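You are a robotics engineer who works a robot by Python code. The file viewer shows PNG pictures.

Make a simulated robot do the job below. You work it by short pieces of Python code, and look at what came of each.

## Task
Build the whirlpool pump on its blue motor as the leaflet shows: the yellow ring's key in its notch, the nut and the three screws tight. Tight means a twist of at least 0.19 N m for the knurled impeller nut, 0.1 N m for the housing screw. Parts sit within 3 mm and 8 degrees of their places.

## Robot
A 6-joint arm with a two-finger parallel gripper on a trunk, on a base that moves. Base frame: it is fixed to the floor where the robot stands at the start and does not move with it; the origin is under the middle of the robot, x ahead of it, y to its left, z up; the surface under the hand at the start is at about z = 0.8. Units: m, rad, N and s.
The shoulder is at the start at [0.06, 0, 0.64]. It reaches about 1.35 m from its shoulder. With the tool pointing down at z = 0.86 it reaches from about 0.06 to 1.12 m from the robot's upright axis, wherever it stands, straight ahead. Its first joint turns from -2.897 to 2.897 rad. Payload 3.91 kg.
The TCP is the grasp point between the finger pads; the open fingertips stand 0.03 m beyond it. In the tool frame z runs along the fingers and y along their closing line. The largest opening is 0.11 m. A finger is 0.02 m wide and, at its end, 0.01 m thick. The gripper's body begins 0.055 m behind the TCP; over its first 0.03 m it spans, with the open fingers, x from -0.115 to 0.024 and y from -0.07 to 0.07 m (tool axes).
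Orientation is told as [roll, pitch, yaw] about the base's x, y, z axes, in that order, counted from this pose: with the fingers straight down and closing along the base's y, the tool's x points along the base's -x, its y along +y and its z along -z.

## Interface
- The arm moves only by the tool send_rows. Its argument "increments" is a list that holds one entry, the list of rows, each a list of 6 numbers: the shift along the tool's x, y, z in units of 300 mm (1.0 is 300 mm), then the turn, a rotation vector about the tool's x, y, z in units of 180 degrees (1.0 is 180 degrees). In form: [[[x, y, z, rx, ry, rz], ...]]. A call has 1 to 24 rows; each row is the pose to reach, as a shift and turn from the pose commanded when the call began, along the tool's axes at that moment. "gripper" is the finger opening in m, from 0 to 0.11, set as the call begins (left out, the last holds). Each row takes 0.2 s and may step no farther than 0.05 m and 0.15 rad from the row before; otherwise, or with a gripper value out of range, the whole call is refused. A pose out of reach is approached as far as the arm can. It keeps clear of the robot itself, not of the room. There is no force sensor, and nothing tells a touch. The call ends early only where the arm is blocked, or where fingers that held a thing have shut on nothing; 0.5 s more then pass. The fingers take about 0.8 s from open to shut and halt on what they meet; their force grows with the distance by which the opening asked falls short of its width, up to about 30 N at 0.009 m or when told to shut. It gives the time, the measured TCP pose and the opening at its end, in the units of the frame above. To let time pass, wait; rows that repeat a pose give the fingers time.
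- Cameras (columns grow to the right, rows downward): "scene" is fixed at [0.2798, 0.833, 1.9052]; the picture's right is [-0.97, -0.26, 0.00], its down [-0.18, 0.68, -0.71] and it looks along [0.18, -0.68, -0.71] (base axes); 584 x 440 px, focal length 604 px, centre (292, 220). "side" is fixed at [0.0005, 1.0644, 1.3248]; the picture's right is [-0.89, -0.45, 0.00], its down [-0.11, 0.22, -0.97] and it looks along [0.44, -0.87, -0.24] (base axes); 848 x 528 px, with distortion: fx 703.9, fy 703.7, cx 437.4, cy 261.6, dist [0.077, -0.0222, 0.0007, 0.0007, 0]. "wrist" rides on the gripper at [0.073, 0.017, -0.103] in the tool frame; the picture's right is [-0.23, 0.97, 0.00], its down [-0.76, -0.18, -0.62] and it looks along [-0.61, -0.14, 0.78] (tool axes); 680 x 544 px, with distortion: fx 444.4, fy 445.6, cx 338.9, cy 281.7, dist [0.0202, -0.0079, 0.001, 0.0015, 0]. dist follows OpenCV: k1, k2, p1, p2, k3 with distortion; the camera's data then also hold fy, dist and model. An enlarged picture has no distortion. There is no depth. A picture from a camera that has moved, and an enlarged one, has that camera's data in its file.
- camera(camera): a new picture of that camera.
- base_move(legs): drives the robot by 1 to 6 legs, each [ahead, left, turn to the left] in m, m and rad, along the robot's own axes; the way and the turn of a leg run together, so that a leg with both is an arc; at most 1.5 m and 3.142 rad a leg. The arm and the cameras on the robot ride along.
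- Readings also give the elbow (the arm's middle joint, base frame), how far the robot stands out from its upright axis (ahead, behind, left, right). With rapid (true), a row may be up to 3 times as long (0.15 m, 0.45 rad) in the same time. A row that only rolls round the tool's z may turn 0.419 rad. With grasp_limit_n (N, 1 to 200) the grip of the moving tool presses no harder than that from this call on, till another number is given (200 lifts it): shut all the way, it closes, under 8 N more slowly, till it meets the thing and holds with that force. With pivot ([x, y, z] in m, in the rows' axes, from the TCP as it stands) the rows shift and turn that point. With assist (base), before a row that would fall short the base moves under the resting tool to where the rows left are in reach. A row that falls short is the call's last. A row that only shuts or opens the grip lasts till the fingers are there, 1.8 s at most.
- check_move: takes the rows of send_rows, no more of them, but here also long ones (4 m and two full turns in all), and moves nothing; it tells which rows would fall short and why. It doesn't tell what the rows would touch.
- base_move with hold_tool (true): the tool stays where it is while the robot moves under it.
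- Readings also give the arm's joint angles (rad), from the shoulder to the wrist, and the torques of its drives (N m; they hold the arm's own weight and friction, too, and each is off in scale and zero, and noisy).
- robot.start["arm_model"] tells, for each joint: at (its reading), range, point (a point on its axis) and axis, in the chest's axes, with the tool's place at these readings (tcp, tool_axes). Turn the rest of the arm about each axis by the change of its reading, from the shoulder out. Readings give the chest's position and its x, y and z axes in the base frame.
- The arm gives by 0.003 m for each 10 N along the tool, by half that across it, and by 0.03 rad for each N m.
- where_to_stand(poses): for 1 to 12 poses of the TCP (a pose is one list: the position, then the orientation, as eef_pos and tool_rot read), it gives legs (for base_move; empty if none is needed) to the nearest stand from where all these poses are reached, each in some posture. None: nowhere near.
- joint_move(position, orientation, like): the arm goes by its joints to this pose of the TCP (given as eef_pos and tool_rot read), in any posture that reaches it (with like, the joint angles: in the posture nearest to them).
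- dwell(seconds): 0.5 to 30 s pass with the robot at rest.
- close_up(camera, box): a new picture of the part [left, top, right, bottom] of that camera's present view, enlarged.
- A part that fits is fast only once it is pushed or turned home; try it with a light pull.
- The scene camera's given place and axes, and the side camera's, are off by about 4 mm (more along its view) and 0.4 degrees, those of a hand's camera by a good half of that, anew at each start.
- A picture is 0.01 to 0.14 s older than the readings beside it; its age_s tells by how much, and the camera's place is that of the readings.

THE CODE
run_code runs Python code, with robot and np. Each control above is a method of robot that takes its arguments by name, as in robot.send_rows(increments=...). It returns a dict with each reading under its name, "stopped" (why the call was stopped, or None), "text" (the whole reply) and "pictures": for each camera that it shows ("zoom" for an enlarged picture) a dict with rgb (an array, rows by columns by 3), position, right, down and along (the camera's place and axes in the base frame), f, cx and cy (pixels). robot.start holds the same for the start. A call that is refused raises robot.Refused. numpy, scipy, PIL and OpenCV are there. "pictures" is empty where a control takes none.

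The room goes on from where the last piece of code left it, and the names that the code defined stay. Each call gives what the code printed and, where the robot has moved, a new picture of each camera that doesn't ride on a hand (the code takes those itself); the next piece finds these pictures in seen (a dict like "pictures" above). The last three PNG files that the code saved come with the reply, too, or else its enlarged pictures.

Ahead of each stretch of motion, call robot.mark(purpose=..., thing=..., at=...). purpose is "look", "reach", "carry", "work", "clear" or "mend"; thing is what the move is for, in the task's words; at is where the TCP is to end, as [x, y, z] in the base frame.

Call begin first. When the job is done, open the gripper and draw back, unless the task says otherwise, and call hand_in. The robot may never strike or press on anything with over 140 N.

Request:
begin()

```text
The code runs in /workdir/runs/start0.
clock: 0.0
eef_pos: [0.5668, -0.1777, 1.2466]
tool_rot: [0.002, -0.003, 0.001]
grip_width: 0.1104
joint angles: [0.339, -0.028, 0.0, 1.269, 0.002, 1.895, -0.339]
joint torques: [0.77, -22.57, 0.26, -18.89, 0.2, -0.1, 0.08]
elbow: [0.0887, -0.0099, 1.2309]
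robot x, y, heading: [0.0003, 0.0012, -0.0]
stands out: [0.689, 0.305, 0.305, 0.305]
chest position: [0.0614, 0.0, 0.638]
chest axes: [[1.0, 0.0, -0.0026], [0.0, 1.0, 0.0006], [0.0026, -0.0006, 1.0]]
at 0 s; pictures: scene, side
```

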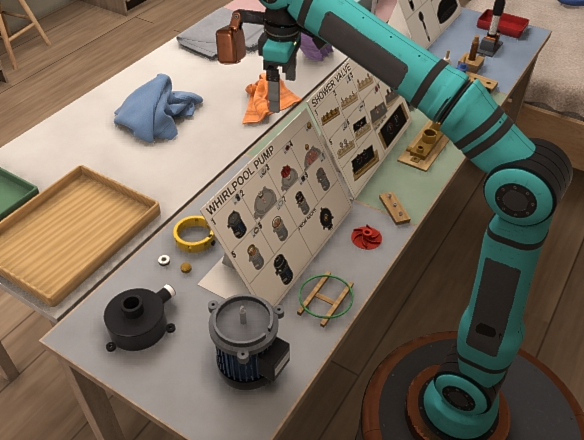

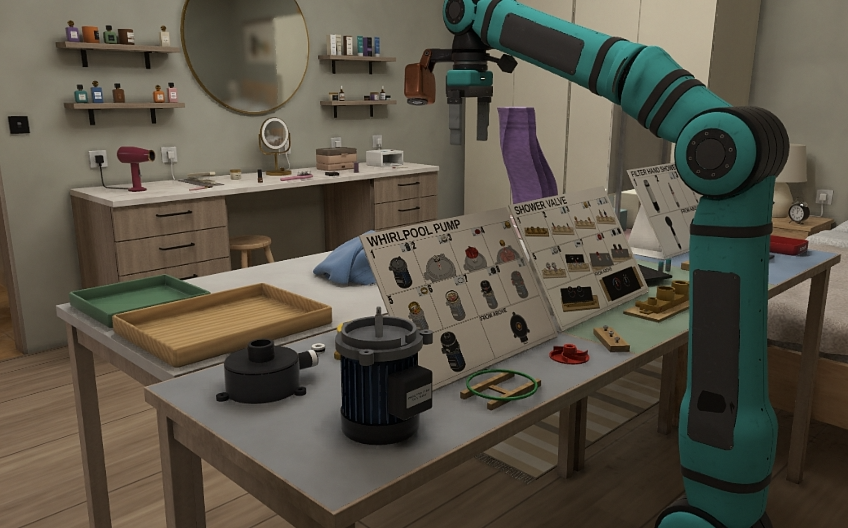

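```python
print(robot.start.keys())
print(robot.start['arm_model'])
r=robot.close_up(camera='side',box=[355,205,565,395])
print(r['text'])
r2=robot.close_up(camera='scene',box=[195,105,365,305])
r3=robot.camera(camera='wrist')
from PIL import Image
def sv(p,name):
    Image.fromarray(np.asarray(p['rgb']).astype(np.uint8)).save(name)
sv(r['pictures']['zoom'],'a.png');sv(r2['pictures']['zoom'],'b.png');sv(r3['pictures']['wrist'],'c.png')
print({k:v for k,v in r3['pictures']['wrist'].items() if k!='rgb'})
print({k:v for k,v in r['pictures']['zoom'].items() if k!='rgb'})
```

```text
dict_keys(['stopped', 'text', 'clock', 'eef_pos', 'tool_rot', 'grip_width', 'joint angles', 'joint torques', 'elbow', 'robot x, y, heading', 'stands out', 'chest position', 'chest axes', 'pictures', 'arm_model'])
{'at': [0.33912, -0.02758, 0.0, 1.26973, 0.00227, 1.89578, -0.3379], 'range': [[-2.86234, 2.86234], [-1.46608, 2.05949], [0.0, 0.0], [0.03491, 2.56563], [-2.86234, 2.86234], [-2.00713, 2.00713], [-3.00197, 3.00197]], 'point': [[-0.0013, 0.0003, -0.1493], [-0.0017, 0.0004, 0.0007], [-0.0068, 0.0021, 0.1784], [0.025, -0.0092, 0.5946], [0.1669, -0.0593, 0.6953], [0.4987, -0.1764, 0.8163], [0.4992, -0.1764, 0.7463]], 'axis': [[0.0026, -0.0006, -1.0], [0.3326, 0.9431, 0.0003], [0.0, 0.0, 0.0], [0.3326, 0.9431, 0.0003], [0.8918, -0.3146, 0.3253], [0.3319, 0.9433, 0.0025], [0.0068, 0.0003, -1.0]], 'slides': [False, False, False, False, False, False, False], 'tcp': [0.5001, -0.1763, 0.6113], 'tool_axes': [[-1.0, 0.0004, -0.0068], [0.0004, 1.0, 0.0003], [0.0068, 0.0003, -1.0]]}
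2.78 times; it has an f, cx and cy of its own
{'position': array([ 0.4942, -0.1611,  1.3503]), 'right': array([0.2277, 0.9738, 0.0019]), 'down': array([ 0.7602, -0.1789,  0.6246]), 'along': array([ 0.6085, -0.1408, -0.781 ]), 'f': 444.4, 'cx': 338.9, 'cy': 281.7, 'fy': 445.6, 'dist': array([ 0.0202, -0.0079,  0.001 ,  0.0015,  0.    ]), 'model': 'radial', 'age_s': 0.023}
{'position': array([5.0000e-04, 1.0644e+00, 1.3248e+00]), 'right': array([-0.8928, -0.4506,  0.    ]), 'down': array([-0.1087,  0.2153, -0.9705]), 'along': array([ 0.4372, -0.8664, -0.2412]), 'f': 1955.7, 'cx': 361.5, 'cy': 157.2, 'age_s': 0.076}
at 0 s; pictures: a.png, b.png, c.png
```

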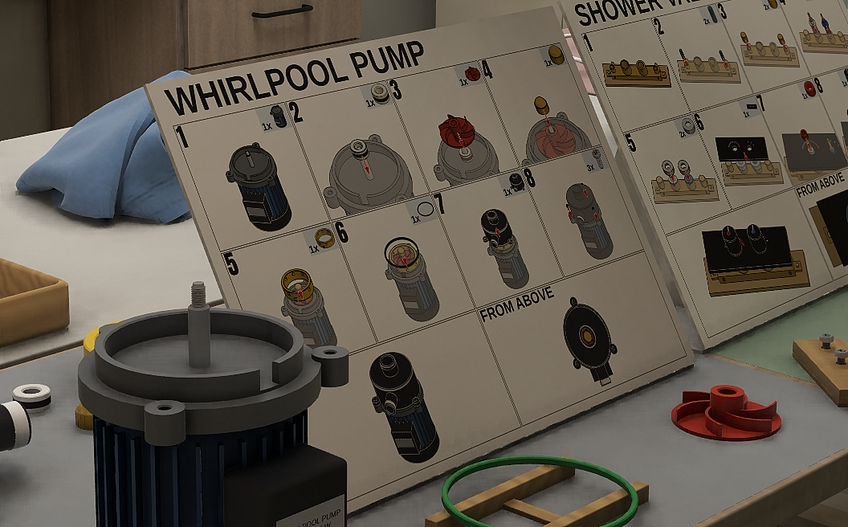

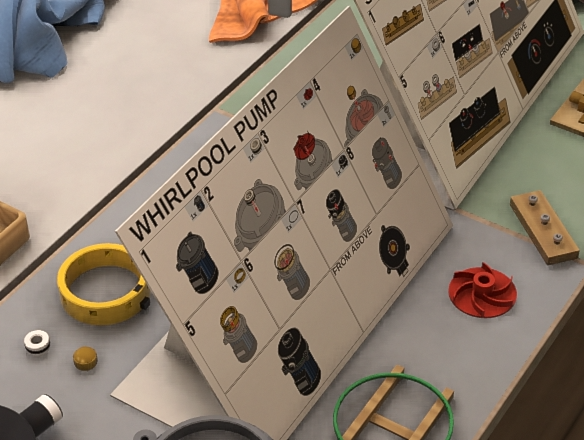

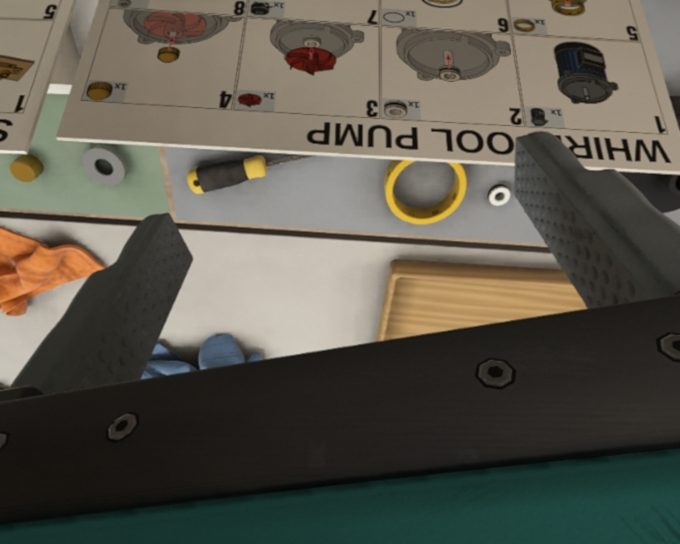

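```python
r=robot.close_up(camera='side',box=[365,235,455,295]);sv(r['pictures']['zoom'],'a.png')
r=robot.close_up(camera='side',box=[445,220,545,285]);sv(r['pictures']['zoom'],'b.png')
r=robot.close_up(camera='side',box=[455,258,545,320]);sv(r['pictures']['zoom'],'c.png')
```

```text
at 0 s; pictures: a.png, b.png, c.png
```

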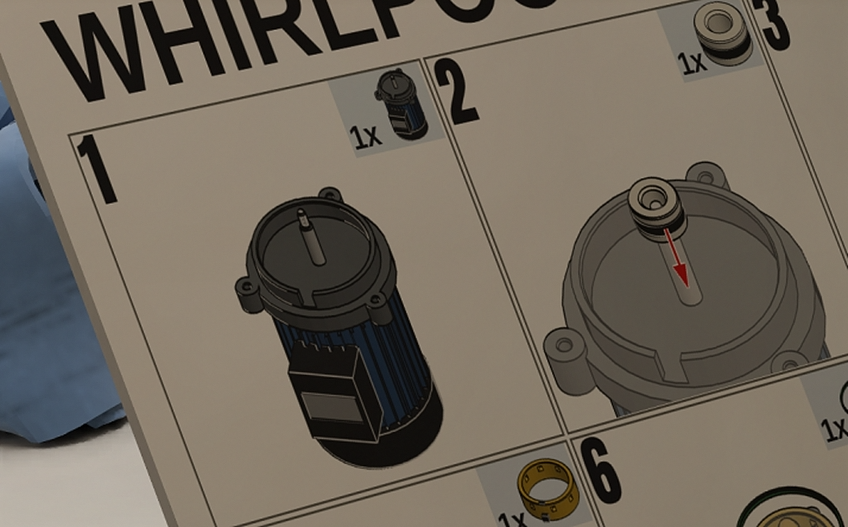

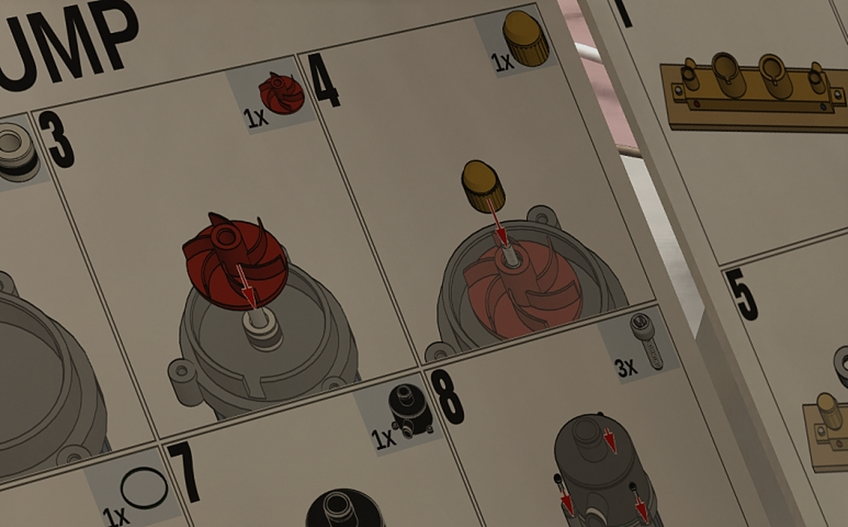

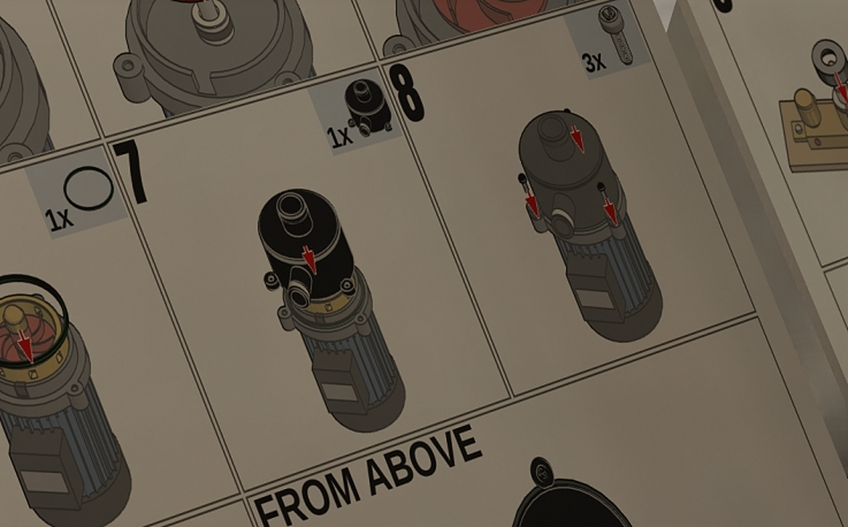

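```python
r=robot.close_up(camera='side',box=[390,275,480,335]);sv(r['pictures']['zoom'],'a.png')
r=robot.close_up(camera='side',box=[425,305,545,380]);sv(r['pictures']['zoom'],'b.png')
r=robot.close_up(camera='wrist',box=[60,0,400,150]);Image.fromarray(r['pictures']['zoom']['rgb'][::-1,::-1]).save('c.png')
```

```text
at 0 s; pictures: a.png, b.png, c.png
```

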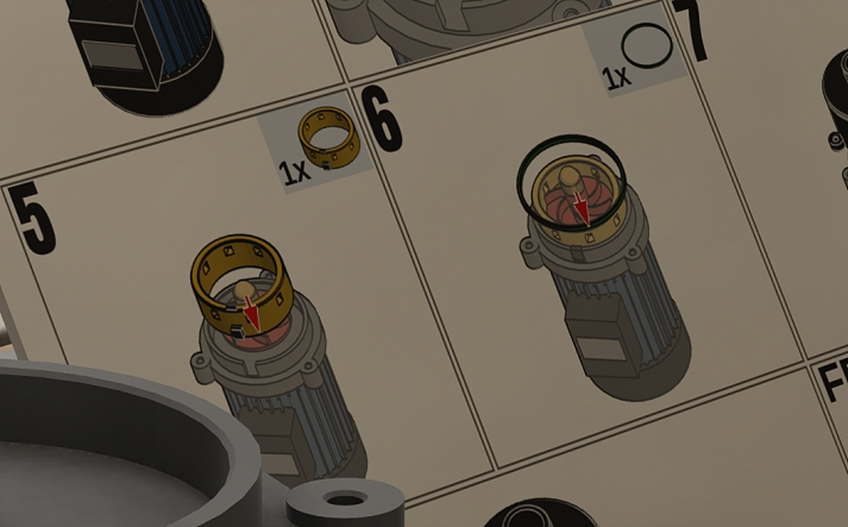

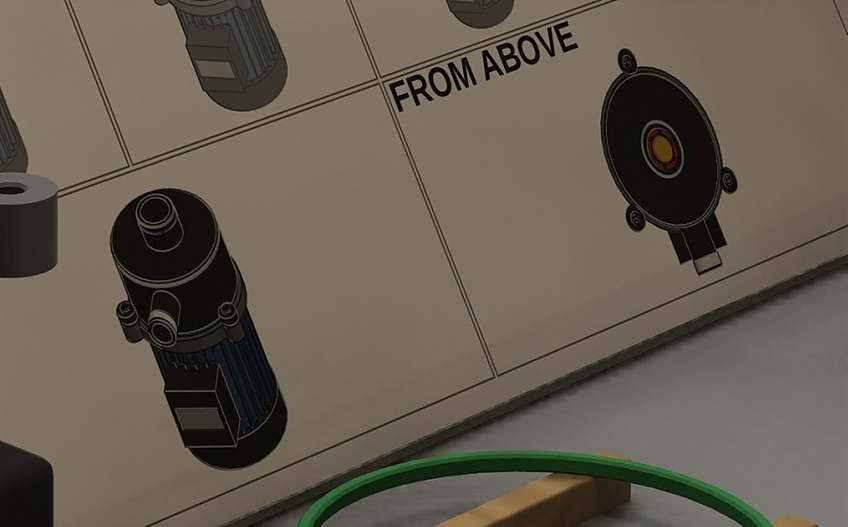

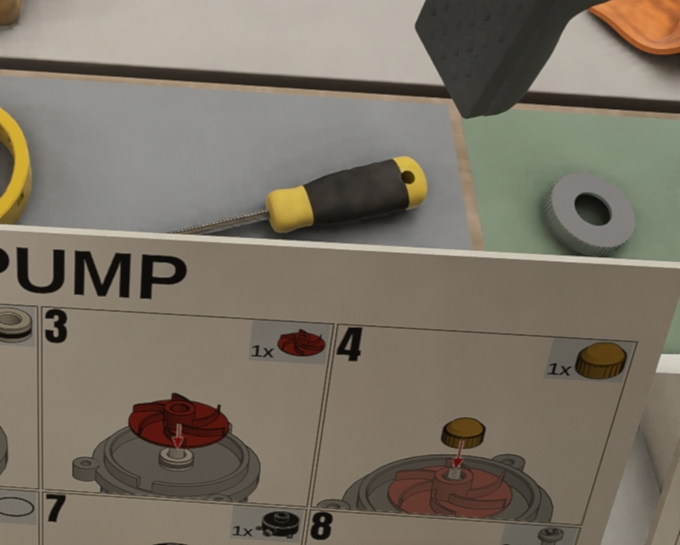

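```python
Z={}
def zoom(cam,box,name,save=None):
    r=robot.close_up(camera=cam,box=box);p=r['pictures']['zoom'];Z[name]=p
    sv(p,(save or name)+'.png');return p
zoom('scene',[195,280,305,400],'m_sc')
zoom('side',[315,295,445,450],'m_si')
zoom('side',[325,300,435,375],'m_si2')
```

```text
at 0 s; pictures: m_sc.png, m_si.png, m_si2.png
```

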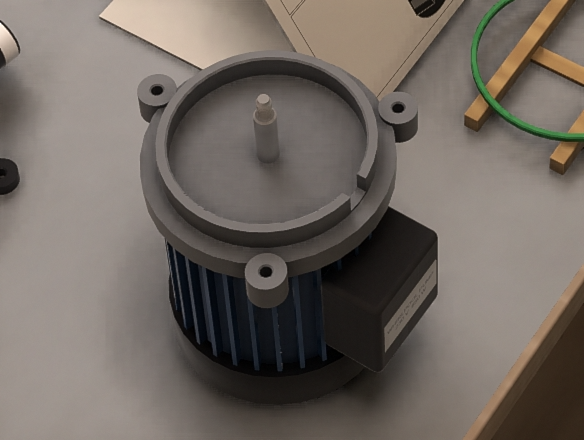

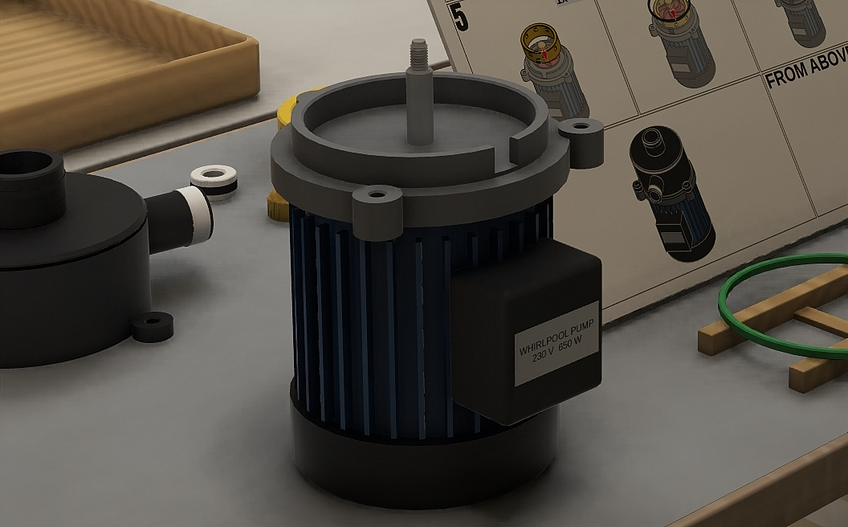

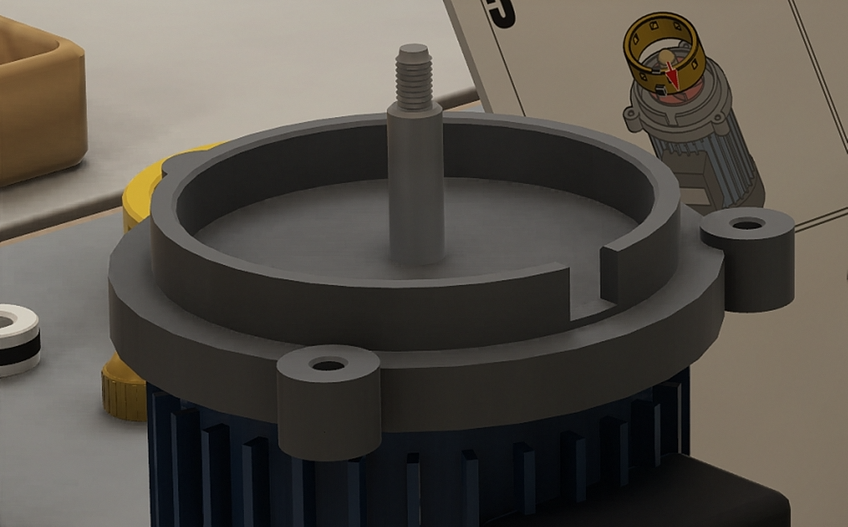

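```python
zoom('scene',[140,205,237,285],'y_sc')
zoom('scene',[92,275,192,360],'h_sc')
zoom('side',[205,325,350,412],'h_si')
```

```text
at 0 s; pictures: y_sc.png, h_sc.png, h_si.png
```

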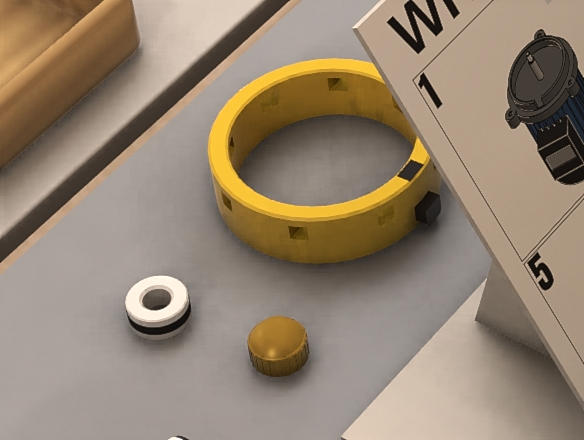

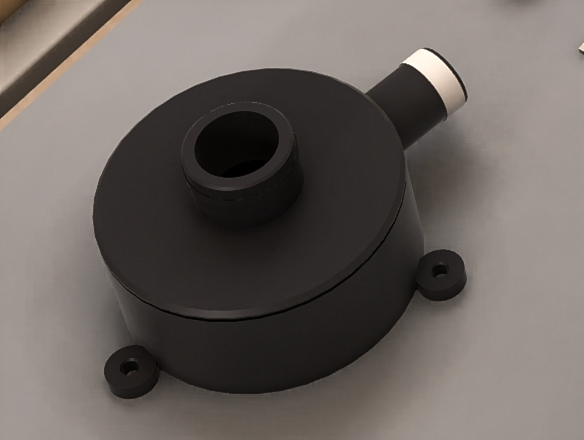

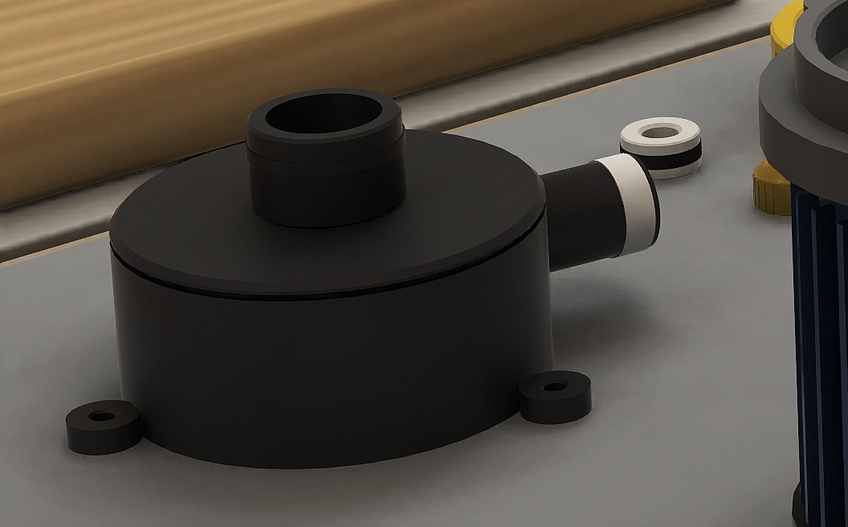

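```python
zoom('scene',[335,185,432,260],'i_sc')
zoom('side',[520,305,660,385],'i_si')
zoom('scene',[280,260,377,335],'o_sc')
```

```text
at 0 s; pictures: i_sc.png, i_si.png, o_sc.png
```

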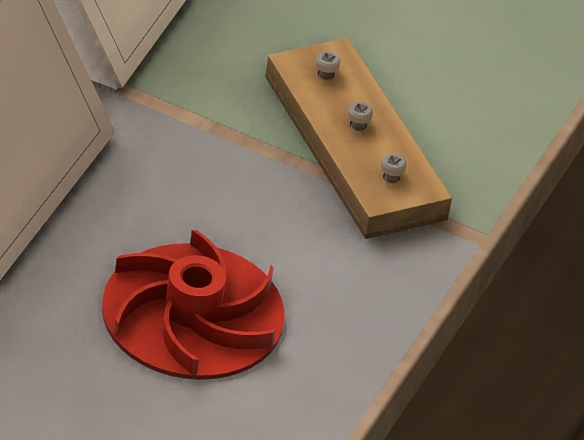

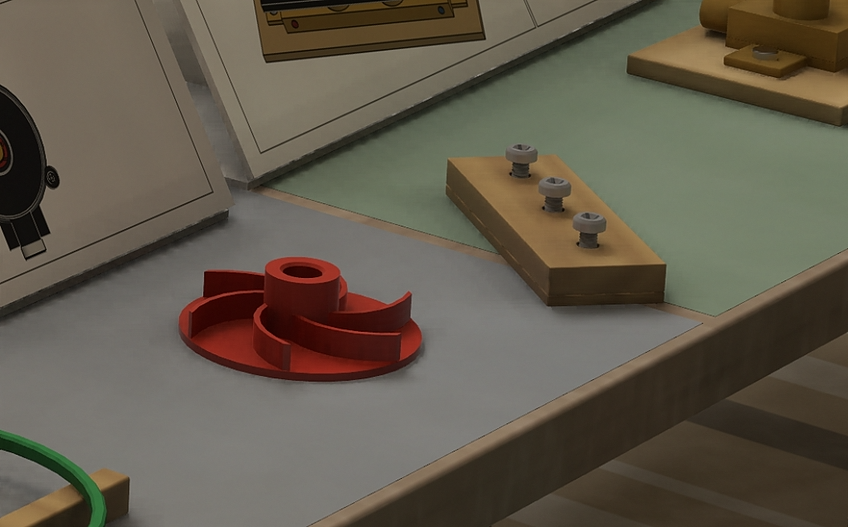

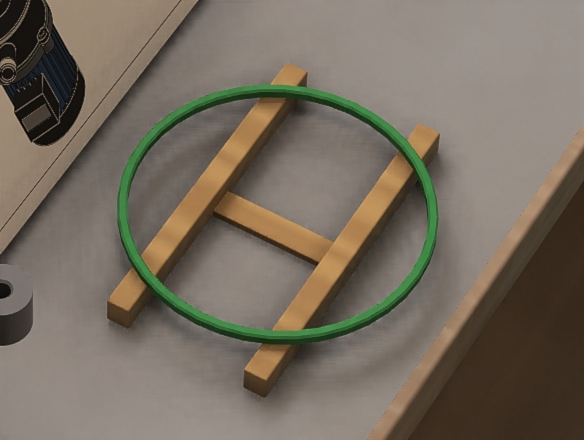

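```python
import cv2
from scipy.spatial.transform import Rotation as Rot
np.set_printoptions(precision=4,suppress=True)
def Kd(p):
    K=np.array([[p['f'],0,p['cx']],[0,p.get('fy',p['f']),p['cy']],[0,0,1.]])
    d=np.array(p.get('dist',np.zeros(5)),float)
    return K,d
def Rc(p): return np.stack([p['right'],p['down'],p['along']],1).astype(float)
def ray(p,u,v):
    K,d=Kd(p)
    x=cv2.undistortPoints(np.array([[[u,v]]],float),K,d).ravel()
    dv=Rc(p)@np.array([x[0],x[1],1]);return np.array(p['position'],float),dv/np.linalg.norm(dv)
def onz(p,u,v,z):
    o,d=ray(p,u,v);return o+d*(z-o[2])/d[2]
def tri(*obs):
    A=np.zeros((3,3));b=np.zeros(3);rs=[]
    for p,u,v in obs:
        o,d=ray(p,u,v);M=np.eye(3)-np.outer(d,d);A+=M;b+=M@o;rs.append((o,M))
    x=np.linalg.solve(A,b)
    return x,np.array([np.linalg.norm(M@(x-o)) for o,M in rs])
def proj(p,X):
    X=np.atleast_2d(X).astype(float);K,d=Kd(p)
    c=(X-np.array(p['position']))@np.linalg.inv(Rc(p)).T
    return cv2.projectPoints(c,np.zeros(3),np.zeros(3),K,d)[0].reshape(-1,2)
zoom('side',[450,355,560,425],'o_si')
print('shaft top',tri((Z['m_sc'],264,98),(Z['m_si2'],414,48)))
print('lug near',tri((Z['m_sc'],265.5,271),(Z['m_si2'],328,363)))
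print('lug right',tri((Z['m_sc'],398,107),(Z['m_si2'],747,223)))
print('seal',tri((Z['y_sc'],157,298),(Z['h_si'],659,129)))
print('imp',tri((Z['i_sc'],196.5,274.5),(Z['i_si'],302,269)))
for a,b in [((328,60),(521,148)),((360,111),(554,182)),((394,163),(589,218))]:
    print('screw',tri((Z['i_sc'],*a),(Z['i_si'],*b)))
print('block corner top',tri((Z['i_sc'],367,217),(Z['i_si'],550,268)),'bot',tri((Z['i_sc'],366,237),(Z['i_si'],549,305)))
print('hous top',tri((Z['h_sc'],237,143),(Z['h_si'],324,112)))
print('hous lug',tri((Z['h_sc'],129,366),(Z['h_si'],102,415)),tri((Z['h_sc'],440.5,269),(Z['h_si'],555,386)))
print(robot.start['pictures']['scene'].keys(), {k:v for k,v in robot.start['pictures']['scene'].items() if k!='rgb'})
```

```text
shaft top (array([0.5406, 0.1997, 1.0013]), array([0.004, 0.004]))
lug near (array([0.5194, 0.2696, 0.9574]), array([0.0041, 0.0041]))
lug right (array([0.4833, 0.156 , 0.9569]), array([0.0042, 0.0042]))
seal (array([ 0.8172, -0.0123,  0.8208]), array([0.0054, 0.0054]))
imp (array([ 0.3636, -0.2212,  0.8265]), array([0.0055, 0.0055]))
screw (array([ 0.3292, -0.3679,  0.8274]), array([0.006, 0.006]))
screw (array([ 0.3107, -0.3386,  0.8272]), array([0.006, 0.006]))
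screw (array([ 0.2919, -0.31  ,  0.8267]), array([0.0057, 0.0057]))
block corner top (array([ 0.2986, -0.2845,  0.8164]), array([0.006, 0.006])) bot (array([ 0.2979, -0.2852,  0.8034]), array([0.0056, 0.0056]))
hous top (array([0.7994, 0.1722, 0.8917]), array([0.005, 0.005]))
hous lug (array([0.8317, 0.2377, 0.8151]), array([0.005, 0.005])) (array([0.7282, 0.1603, 0.814 ]), array([0.0047, 0.0047]))
dict_keys(['position', 'right', 'down', 'along', 'f', 'cx', 'cy', 'age_s', 'rgb']) {'position': array([0.2798, 0.833 , 1.9052]), 'right': array([-0.9659, -0.2588,  0.    ]), 'down': array([-0.1829,  0.6829, -0.7073]), 'along': array([ 0.183 , -0.6832, -0.7069]), 'f': 604.4, 'cx': 292.0, 'cy': 220.0, 'age_s': 0.078}
at 0 s; pictures: o_si.png
```

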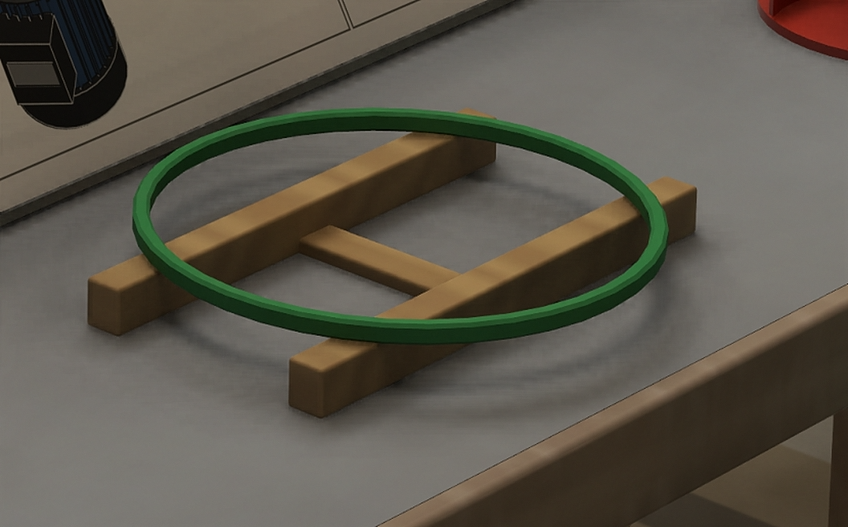

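```python
zoom('side',[385,0,545,160],'g_si')
zoom('scene',[205,0,335,125],'g_sc')
zoom('wrist',[330,100,680,300],'w0')
```

```text
at 0 s; pictures: g_si.png, g_sc.png, w0.png
```

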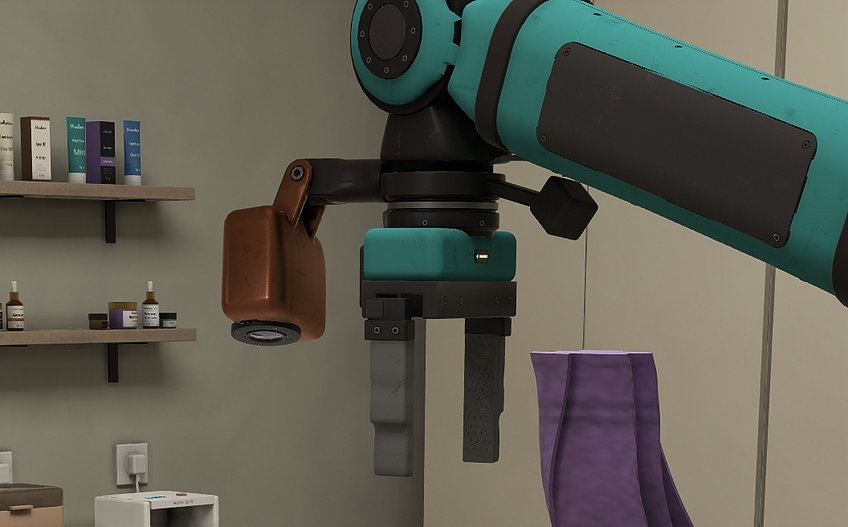

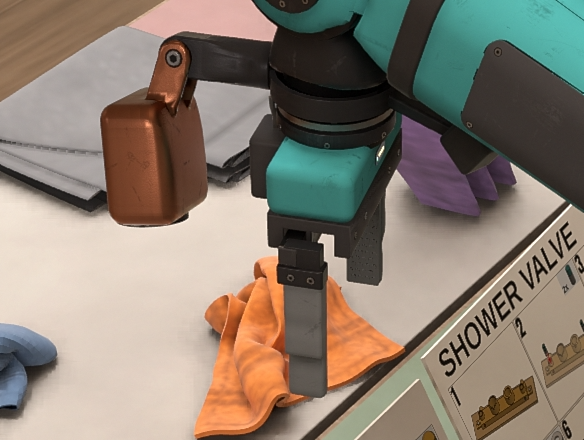

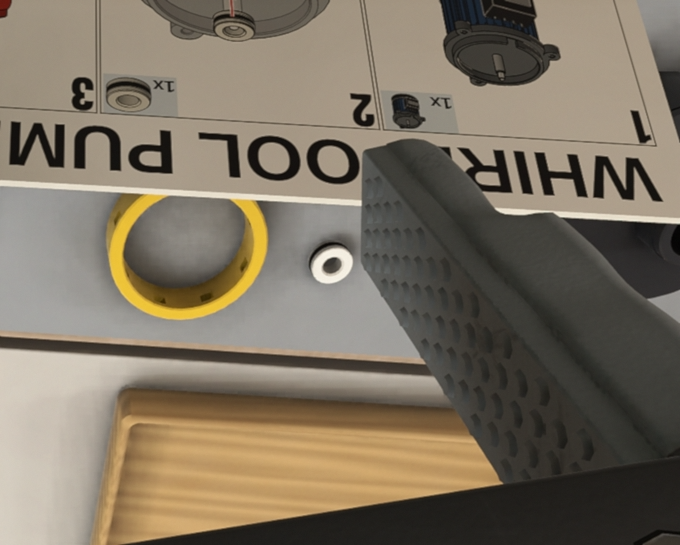

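```python
R0=np.diag([-1.,1,-1])
def Rof(rpy): return Rot.from_euler('xyz',rpy).as_matrix()@R0
def rpyof(R): return Rot.from_matrix(R@R0.T).as_euler('xyz')
S=robot.start
P=np.array(S['eef_pos']);R=Rof(S['tool_rot'])
print(S['eef_pos'],S['tool_rot'],S['joint angles'])
for nm in ['g_si','g_sc','w0']:
    pts=np.array([[sx*.01,sy*.055,.03] for sy in(-1,1) for sx in (-1,1)]+[[sx*.01,.065,.03] for sx in(-1,1)])
    print(nm,proj(Z[nm],P+pts@R.T).round(1).tolist())
w=Z['w0'];print('cam in tool',R.T@(w['position']-P),R.T@Rc(w))
print(repr(w['position'][0]),repr(w['right'][0]))
zoom('side',[355,205,565,395],'l_si');zoom('scene',[195,105,365,305],'l_sc')
for a,b in [((146,84),(116,231)),((560,7),(349,7)),((693,365),(452,230))]:
    print(tri((Z['l_si'],*a),(Z['l_sc'],*b)))
print(onz(w,331,265,0.815),onz(w,187,252,0.835))
zoom('wrist',[40,100,340,340],'w1')
r=robot.camera(camera='wrist');print(r.keys());print(r['text'])
```

```text
[0.5668, -0.1777, 1.2466] [0.002, -0.003, 0.001] [0.339, -0.028, 0.0, 1.269, 0.002, 1.895, -0.339]
g_si [[449.0, 467.9], [479.9, 469.2], [368.7, 481.1], [401.2, 482.6], [360.8, 482.4], [393.5, 483.9]]
g_sc [[350.4, 280.1], [382.9, 284.9], [298.7, 382.5], [333.0, 387.9], [293.7, 392.5], [328.2, 397.9]]
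w0 [[-252.9, 390.8], [-300.5, 300.4], [345.7, 271.5], [345.6, 160.1], [406.4, 259.3], [411.7, 145.7]]
cam in tool [ 0.0723  0.0169 -0.1039] [[-0.2287 -0.7619 -0.606 ]
 [ 0.9736 -0.1784 -0.143 ]
 [ 0.0007 -0.6227  0.7825]]
np.float64(0.4942) np.float64(0.2277)
(array([0.6763, 0.0413, 1.0691]), array([0.0054, 0.0054]))
(array([ 0.5557, -0.3622,  1.0658]), array([0.0095, 0.0095]))
(array([ 0.4157, -0.3089,  0.8085]), array([0.0056, 0.0056]))
[ 0.8181 -0.0167  0.815 ] [ 0.775 -0.113  0.835]
dict_keys(['stopped', 'text', 'taken', 'pictures'])
taken
at 0 s; pictures: l_si.png, l_sc.png, w1.png
```

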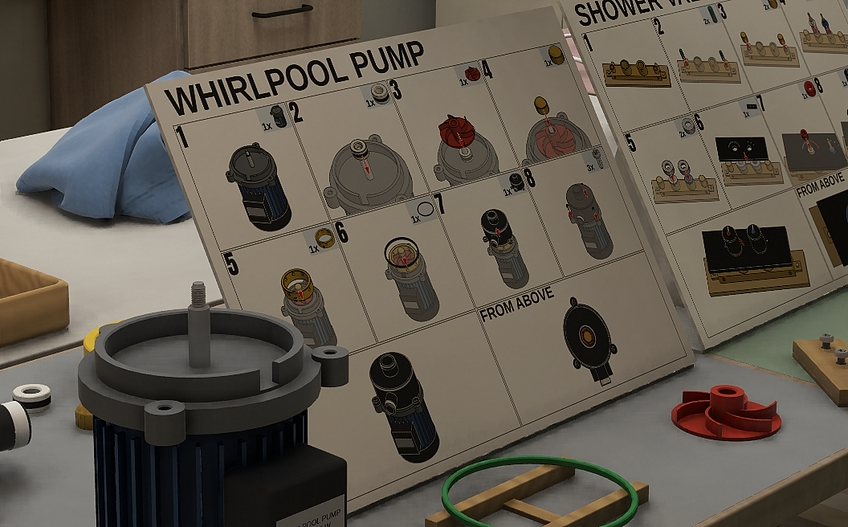

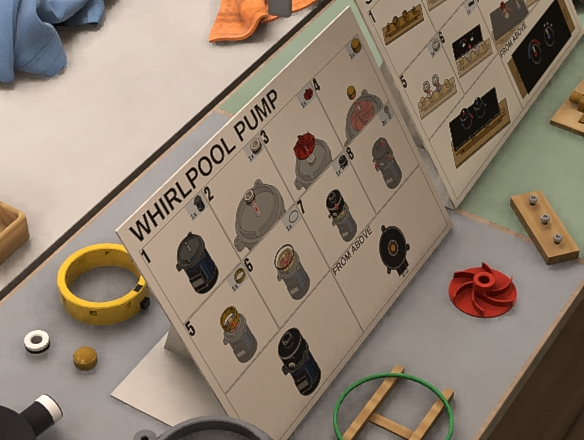

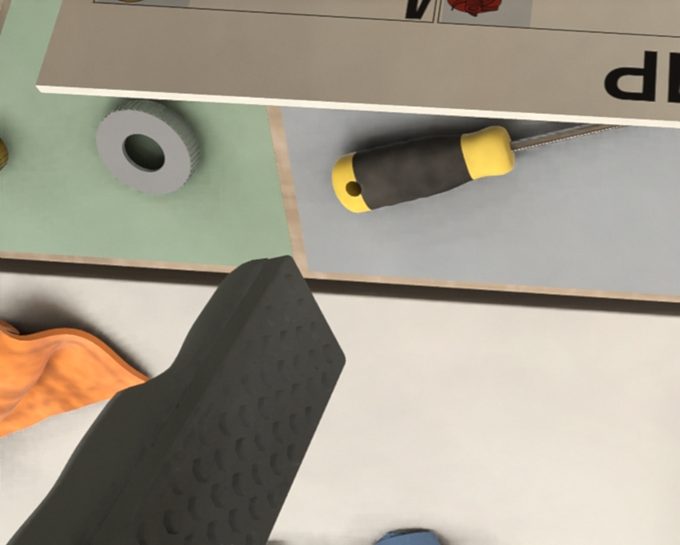

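```python
sc=S['pictures']['scene'];si=S['pictures']['side']
print('far corner',tri((sc,40,340),(si,145,387)))
print('near corner',onz(si,338,514,0.8), 'near edge',onz(sc,272,439,.8),onz(sc,420,222,.8))
print('2nd table corners',onz(si,56,304,0.8),onz(si,165,380,0.8),onz(sc,0,287,.8),onz(sc,55,315,.8))
print('nut',onz(Z['y_sc'],278,340,0.82))
print('driver',onz(Z['w1'],335,183,0.813),onz(Z['w1'],513,145,0.813),onz(Z['w1'],620,124,0.81))
def ortho(p,z,xr,yr,res):
    xs=np.arange(xr[1],xr[0],-res);ys=np.arange(yr[1],yr[0],-res)
    X,Y=np.meshgrid(xs,ys,indexing='ij');pts=np.stack([X.ravel(),Y.ravel(),np.full(X.size,z)],1)
    K,d=Kd(p);c=(pts-np.array(p['position']))@np.linalg.inv(Rc(p)).T
    x=c[:,0]/c[:,2];y=c[:,1]/c[:,2];r2=x*x+y*y;k=1+d[0]*r2+d[1]*r2*r2
    u=K[0,0]*(x*k+2*d[2]*x*y+d[3]*(r2+2*x*x))+K[0,2];v=K[1,1]*(y*k+d[2]*(r2+2*y*y)+2*d[3]*x*y)+K[1,2]
    bad=(c[:,2]<=0)|(r2>1.5);u[bad]=-10
    return cv2.remap(np.asarray(p['rgb']).astype(np.uint8),u.reshape(X.shape).astype(np.float32),v.reshape(X.shape).astype(np.float32),cv2.INTER_CUBIC)
def grid(im,xr,yr,res,step):
    im=im.copy()
    for x in np.arange(np.ceil(xr[0]/step)*step,xr[1],step):
        v=int(round((xr[1]-x)/res));cv2.line(im,(0,v),(im.shape[1],v),(0,200,255),1);cv2.putText(im,'%.3g'%round(x,4),(2,v-2),0,.4,(255,255,0),1)
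    for y in np.arange(np.ceil(yr[0]/step)*step,yr[1],step):
        u=int(round((yr[1]-y)/res));cv2.line(im,(u,0),(u,im.shape[0]),(0,200,255),1);cv2.putText(im,'%.3g'%round(y,4),(u+2,12),0,.4,(255,255,0),1)
    return im
xr=(-.4,1.6);yr=(-.8,1.2)
Image.fromarray(grid(ortho(sc,.8,xr,yr,.0025),xr,yr,.0025,.2)).save('a.png')
Image.fromarray(grid(ortho(sc,0,xr,yr,.0025),xr,yr,.0025,.2)).save('b.png')
Image.fromarray(grid(ortho(si,.8,xr,yr,.0025),xr,yr,.0025,.2)).save('c.png')
```

```text
far corner (array([0.9878, 0.2599, 0.8082]), array([0.005, 0.005]))
near corner [0.4698 0.4126 0.8   ] near edge [0.4504 0.3428 0.8   ] [ 0.2453 -0.3135  0.8   ]
2nd table corners [ 1.5931 -0.0159  0.8   ] [0.9924 0.2057 0.8   ] [1.1655 0.154  0.8   ] [0.9999 0.1921 0.8   ]
nut [ 0.7618 -0.0003  0.82  ]
driver [ 0.7032 -0.4113  0.813 ] [ 0.7046 -0.304   0.813 ] [ 0.7077 -0.2428  0.81  ]
at 0 s; pictures: a.png, b.png, c.png
```

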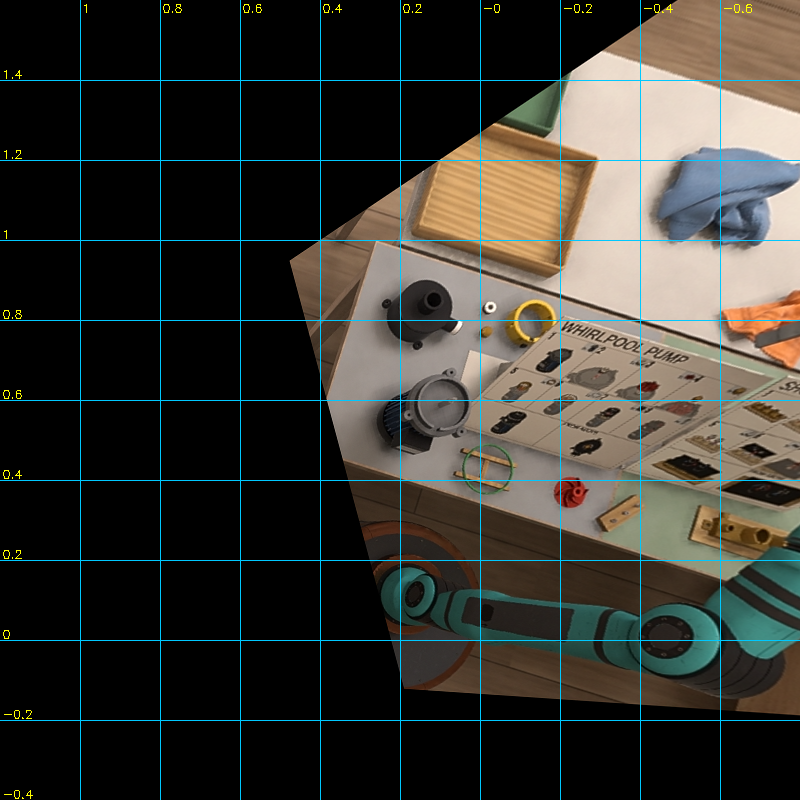

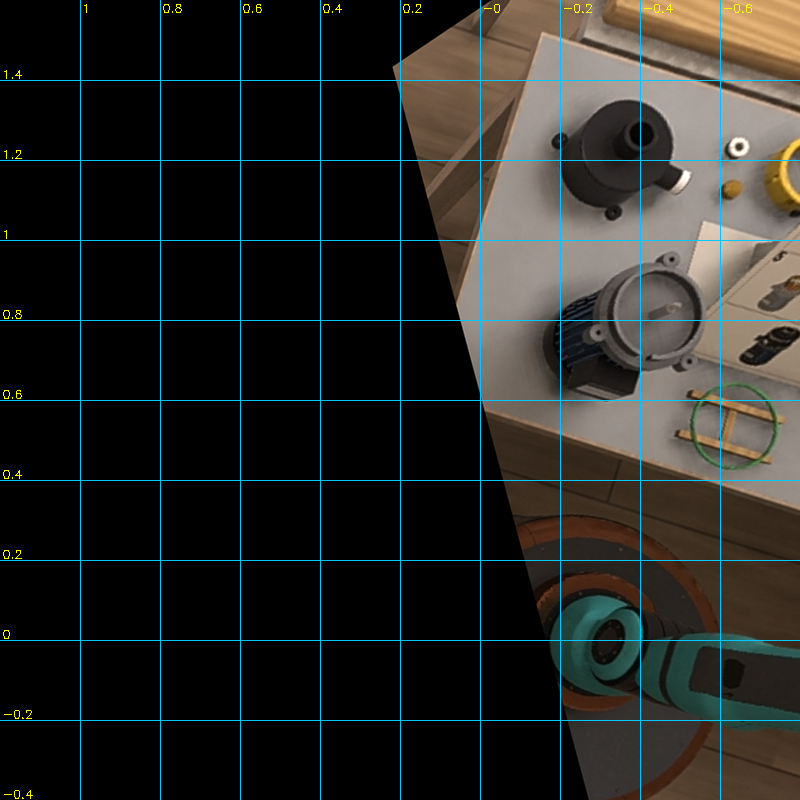

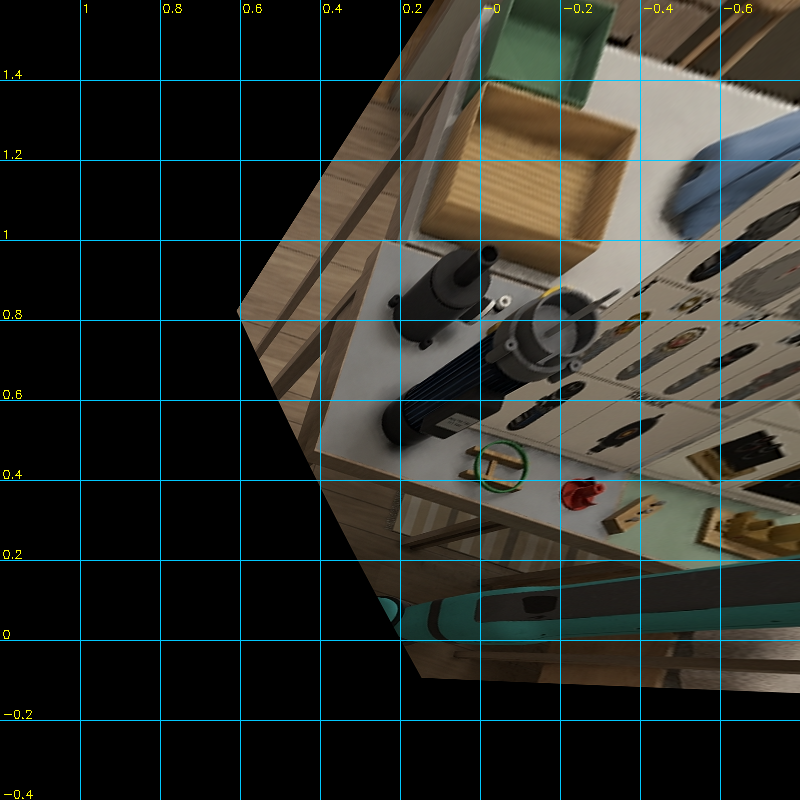

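```python
import time
AM=S['arm_model'];Q0=np.array(AM['at']);JP=np.array(AM['point']);JA=np.array(AM['axis']);JR=np.array(AM['range'])
T0=np.eye(4);T0[:3,:3]=np.array(AM['tool_axes']).T;T0[:3,3]=AM['tcp']
def chestT(r):
    T=np.eye(4);T[:3,:3]=np.array(r['chest axes']).T;T[:3,3]=r['chest position'];return T
C0=chestT(S)
def fk(q,C,allT=False):
    T=C.copy();Ts=[]
    for i in range(7):
        if i!=2:
            a=JA[i]/np.linalg.norm(JA[i]);Ri=cv2.Rodrigues(a*(q[i]-Q0[i]))[0];E=np.eye(4);E[:3,:3]=Ri;E[:3,3]=JP[i]-Ri@JP[i];T=T@E
        Ts.append(T)
    if allT: return T@T0,Ts
    return T@T0
print(fk(S['joint angles'],C0))
def tp(T,p): return np.asarray(p)@T[:3,:3].T+T[:3,3]
def draw(p,pts,name,lines=(),col=(255,0,0),im=None):
    im=np.ascontiguousarray(p['rgb']).astype(np.uint8).copy() if im is None else im
    if len(pts):
        for u in proj(p,pts): cv2.drawMarker(im,(int(round(u[0])),int(round(u[1]))),col,cv2.MARKER_CROSS,9,1)
    for L in lines:
        u=proj(p,L);cv2.polylines(im,[np.round(u*16).astype(np.int32)],False,col,1,cv2.LINE_AA,4)
    Image.fromarray(im).save(name);return im
JW=tp(C0,JP);print(JW)
p=zoom('side',[560,250,848,528],'ua_si');draw(p,JW,'ua_si.png',[JW[[1,2,3]]])
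p=zoom('scene',[340,230,584,440],'ua_sc');draw(p,JW,'ua_sc.png',[JW[[0,1,2,3]]])
p=zoom('side',[400,0,848,270],'fa_si');draw(p,JW,'fa_si.png',[JW[[1,3,4,5]]])
```

```text
[[-1.     -0.0007  0.0059  0.563 ]
 [-0.0007  1.      0.     -0.1766]
 [-0.0059  0.     -1.      1.2485]
 [ 0.      0.      0.      1.    ]]
[[ 0.0597  0.0004  0.4887]
 [ 0.0597  0.0004  0.6387]
 [ 0.0551  0.002   0.8164]
 [ 0.0879 -0.0096  1.2325]
 [ 0.2301 -0.0597  1.3328]
 [ 0.5622 -0.1769  1.4529]
 [ 0.5625 -0.1768  1.3829]]
at 0 s; pictures: ua_si.png, ua_sc.png, fa_si.png
```

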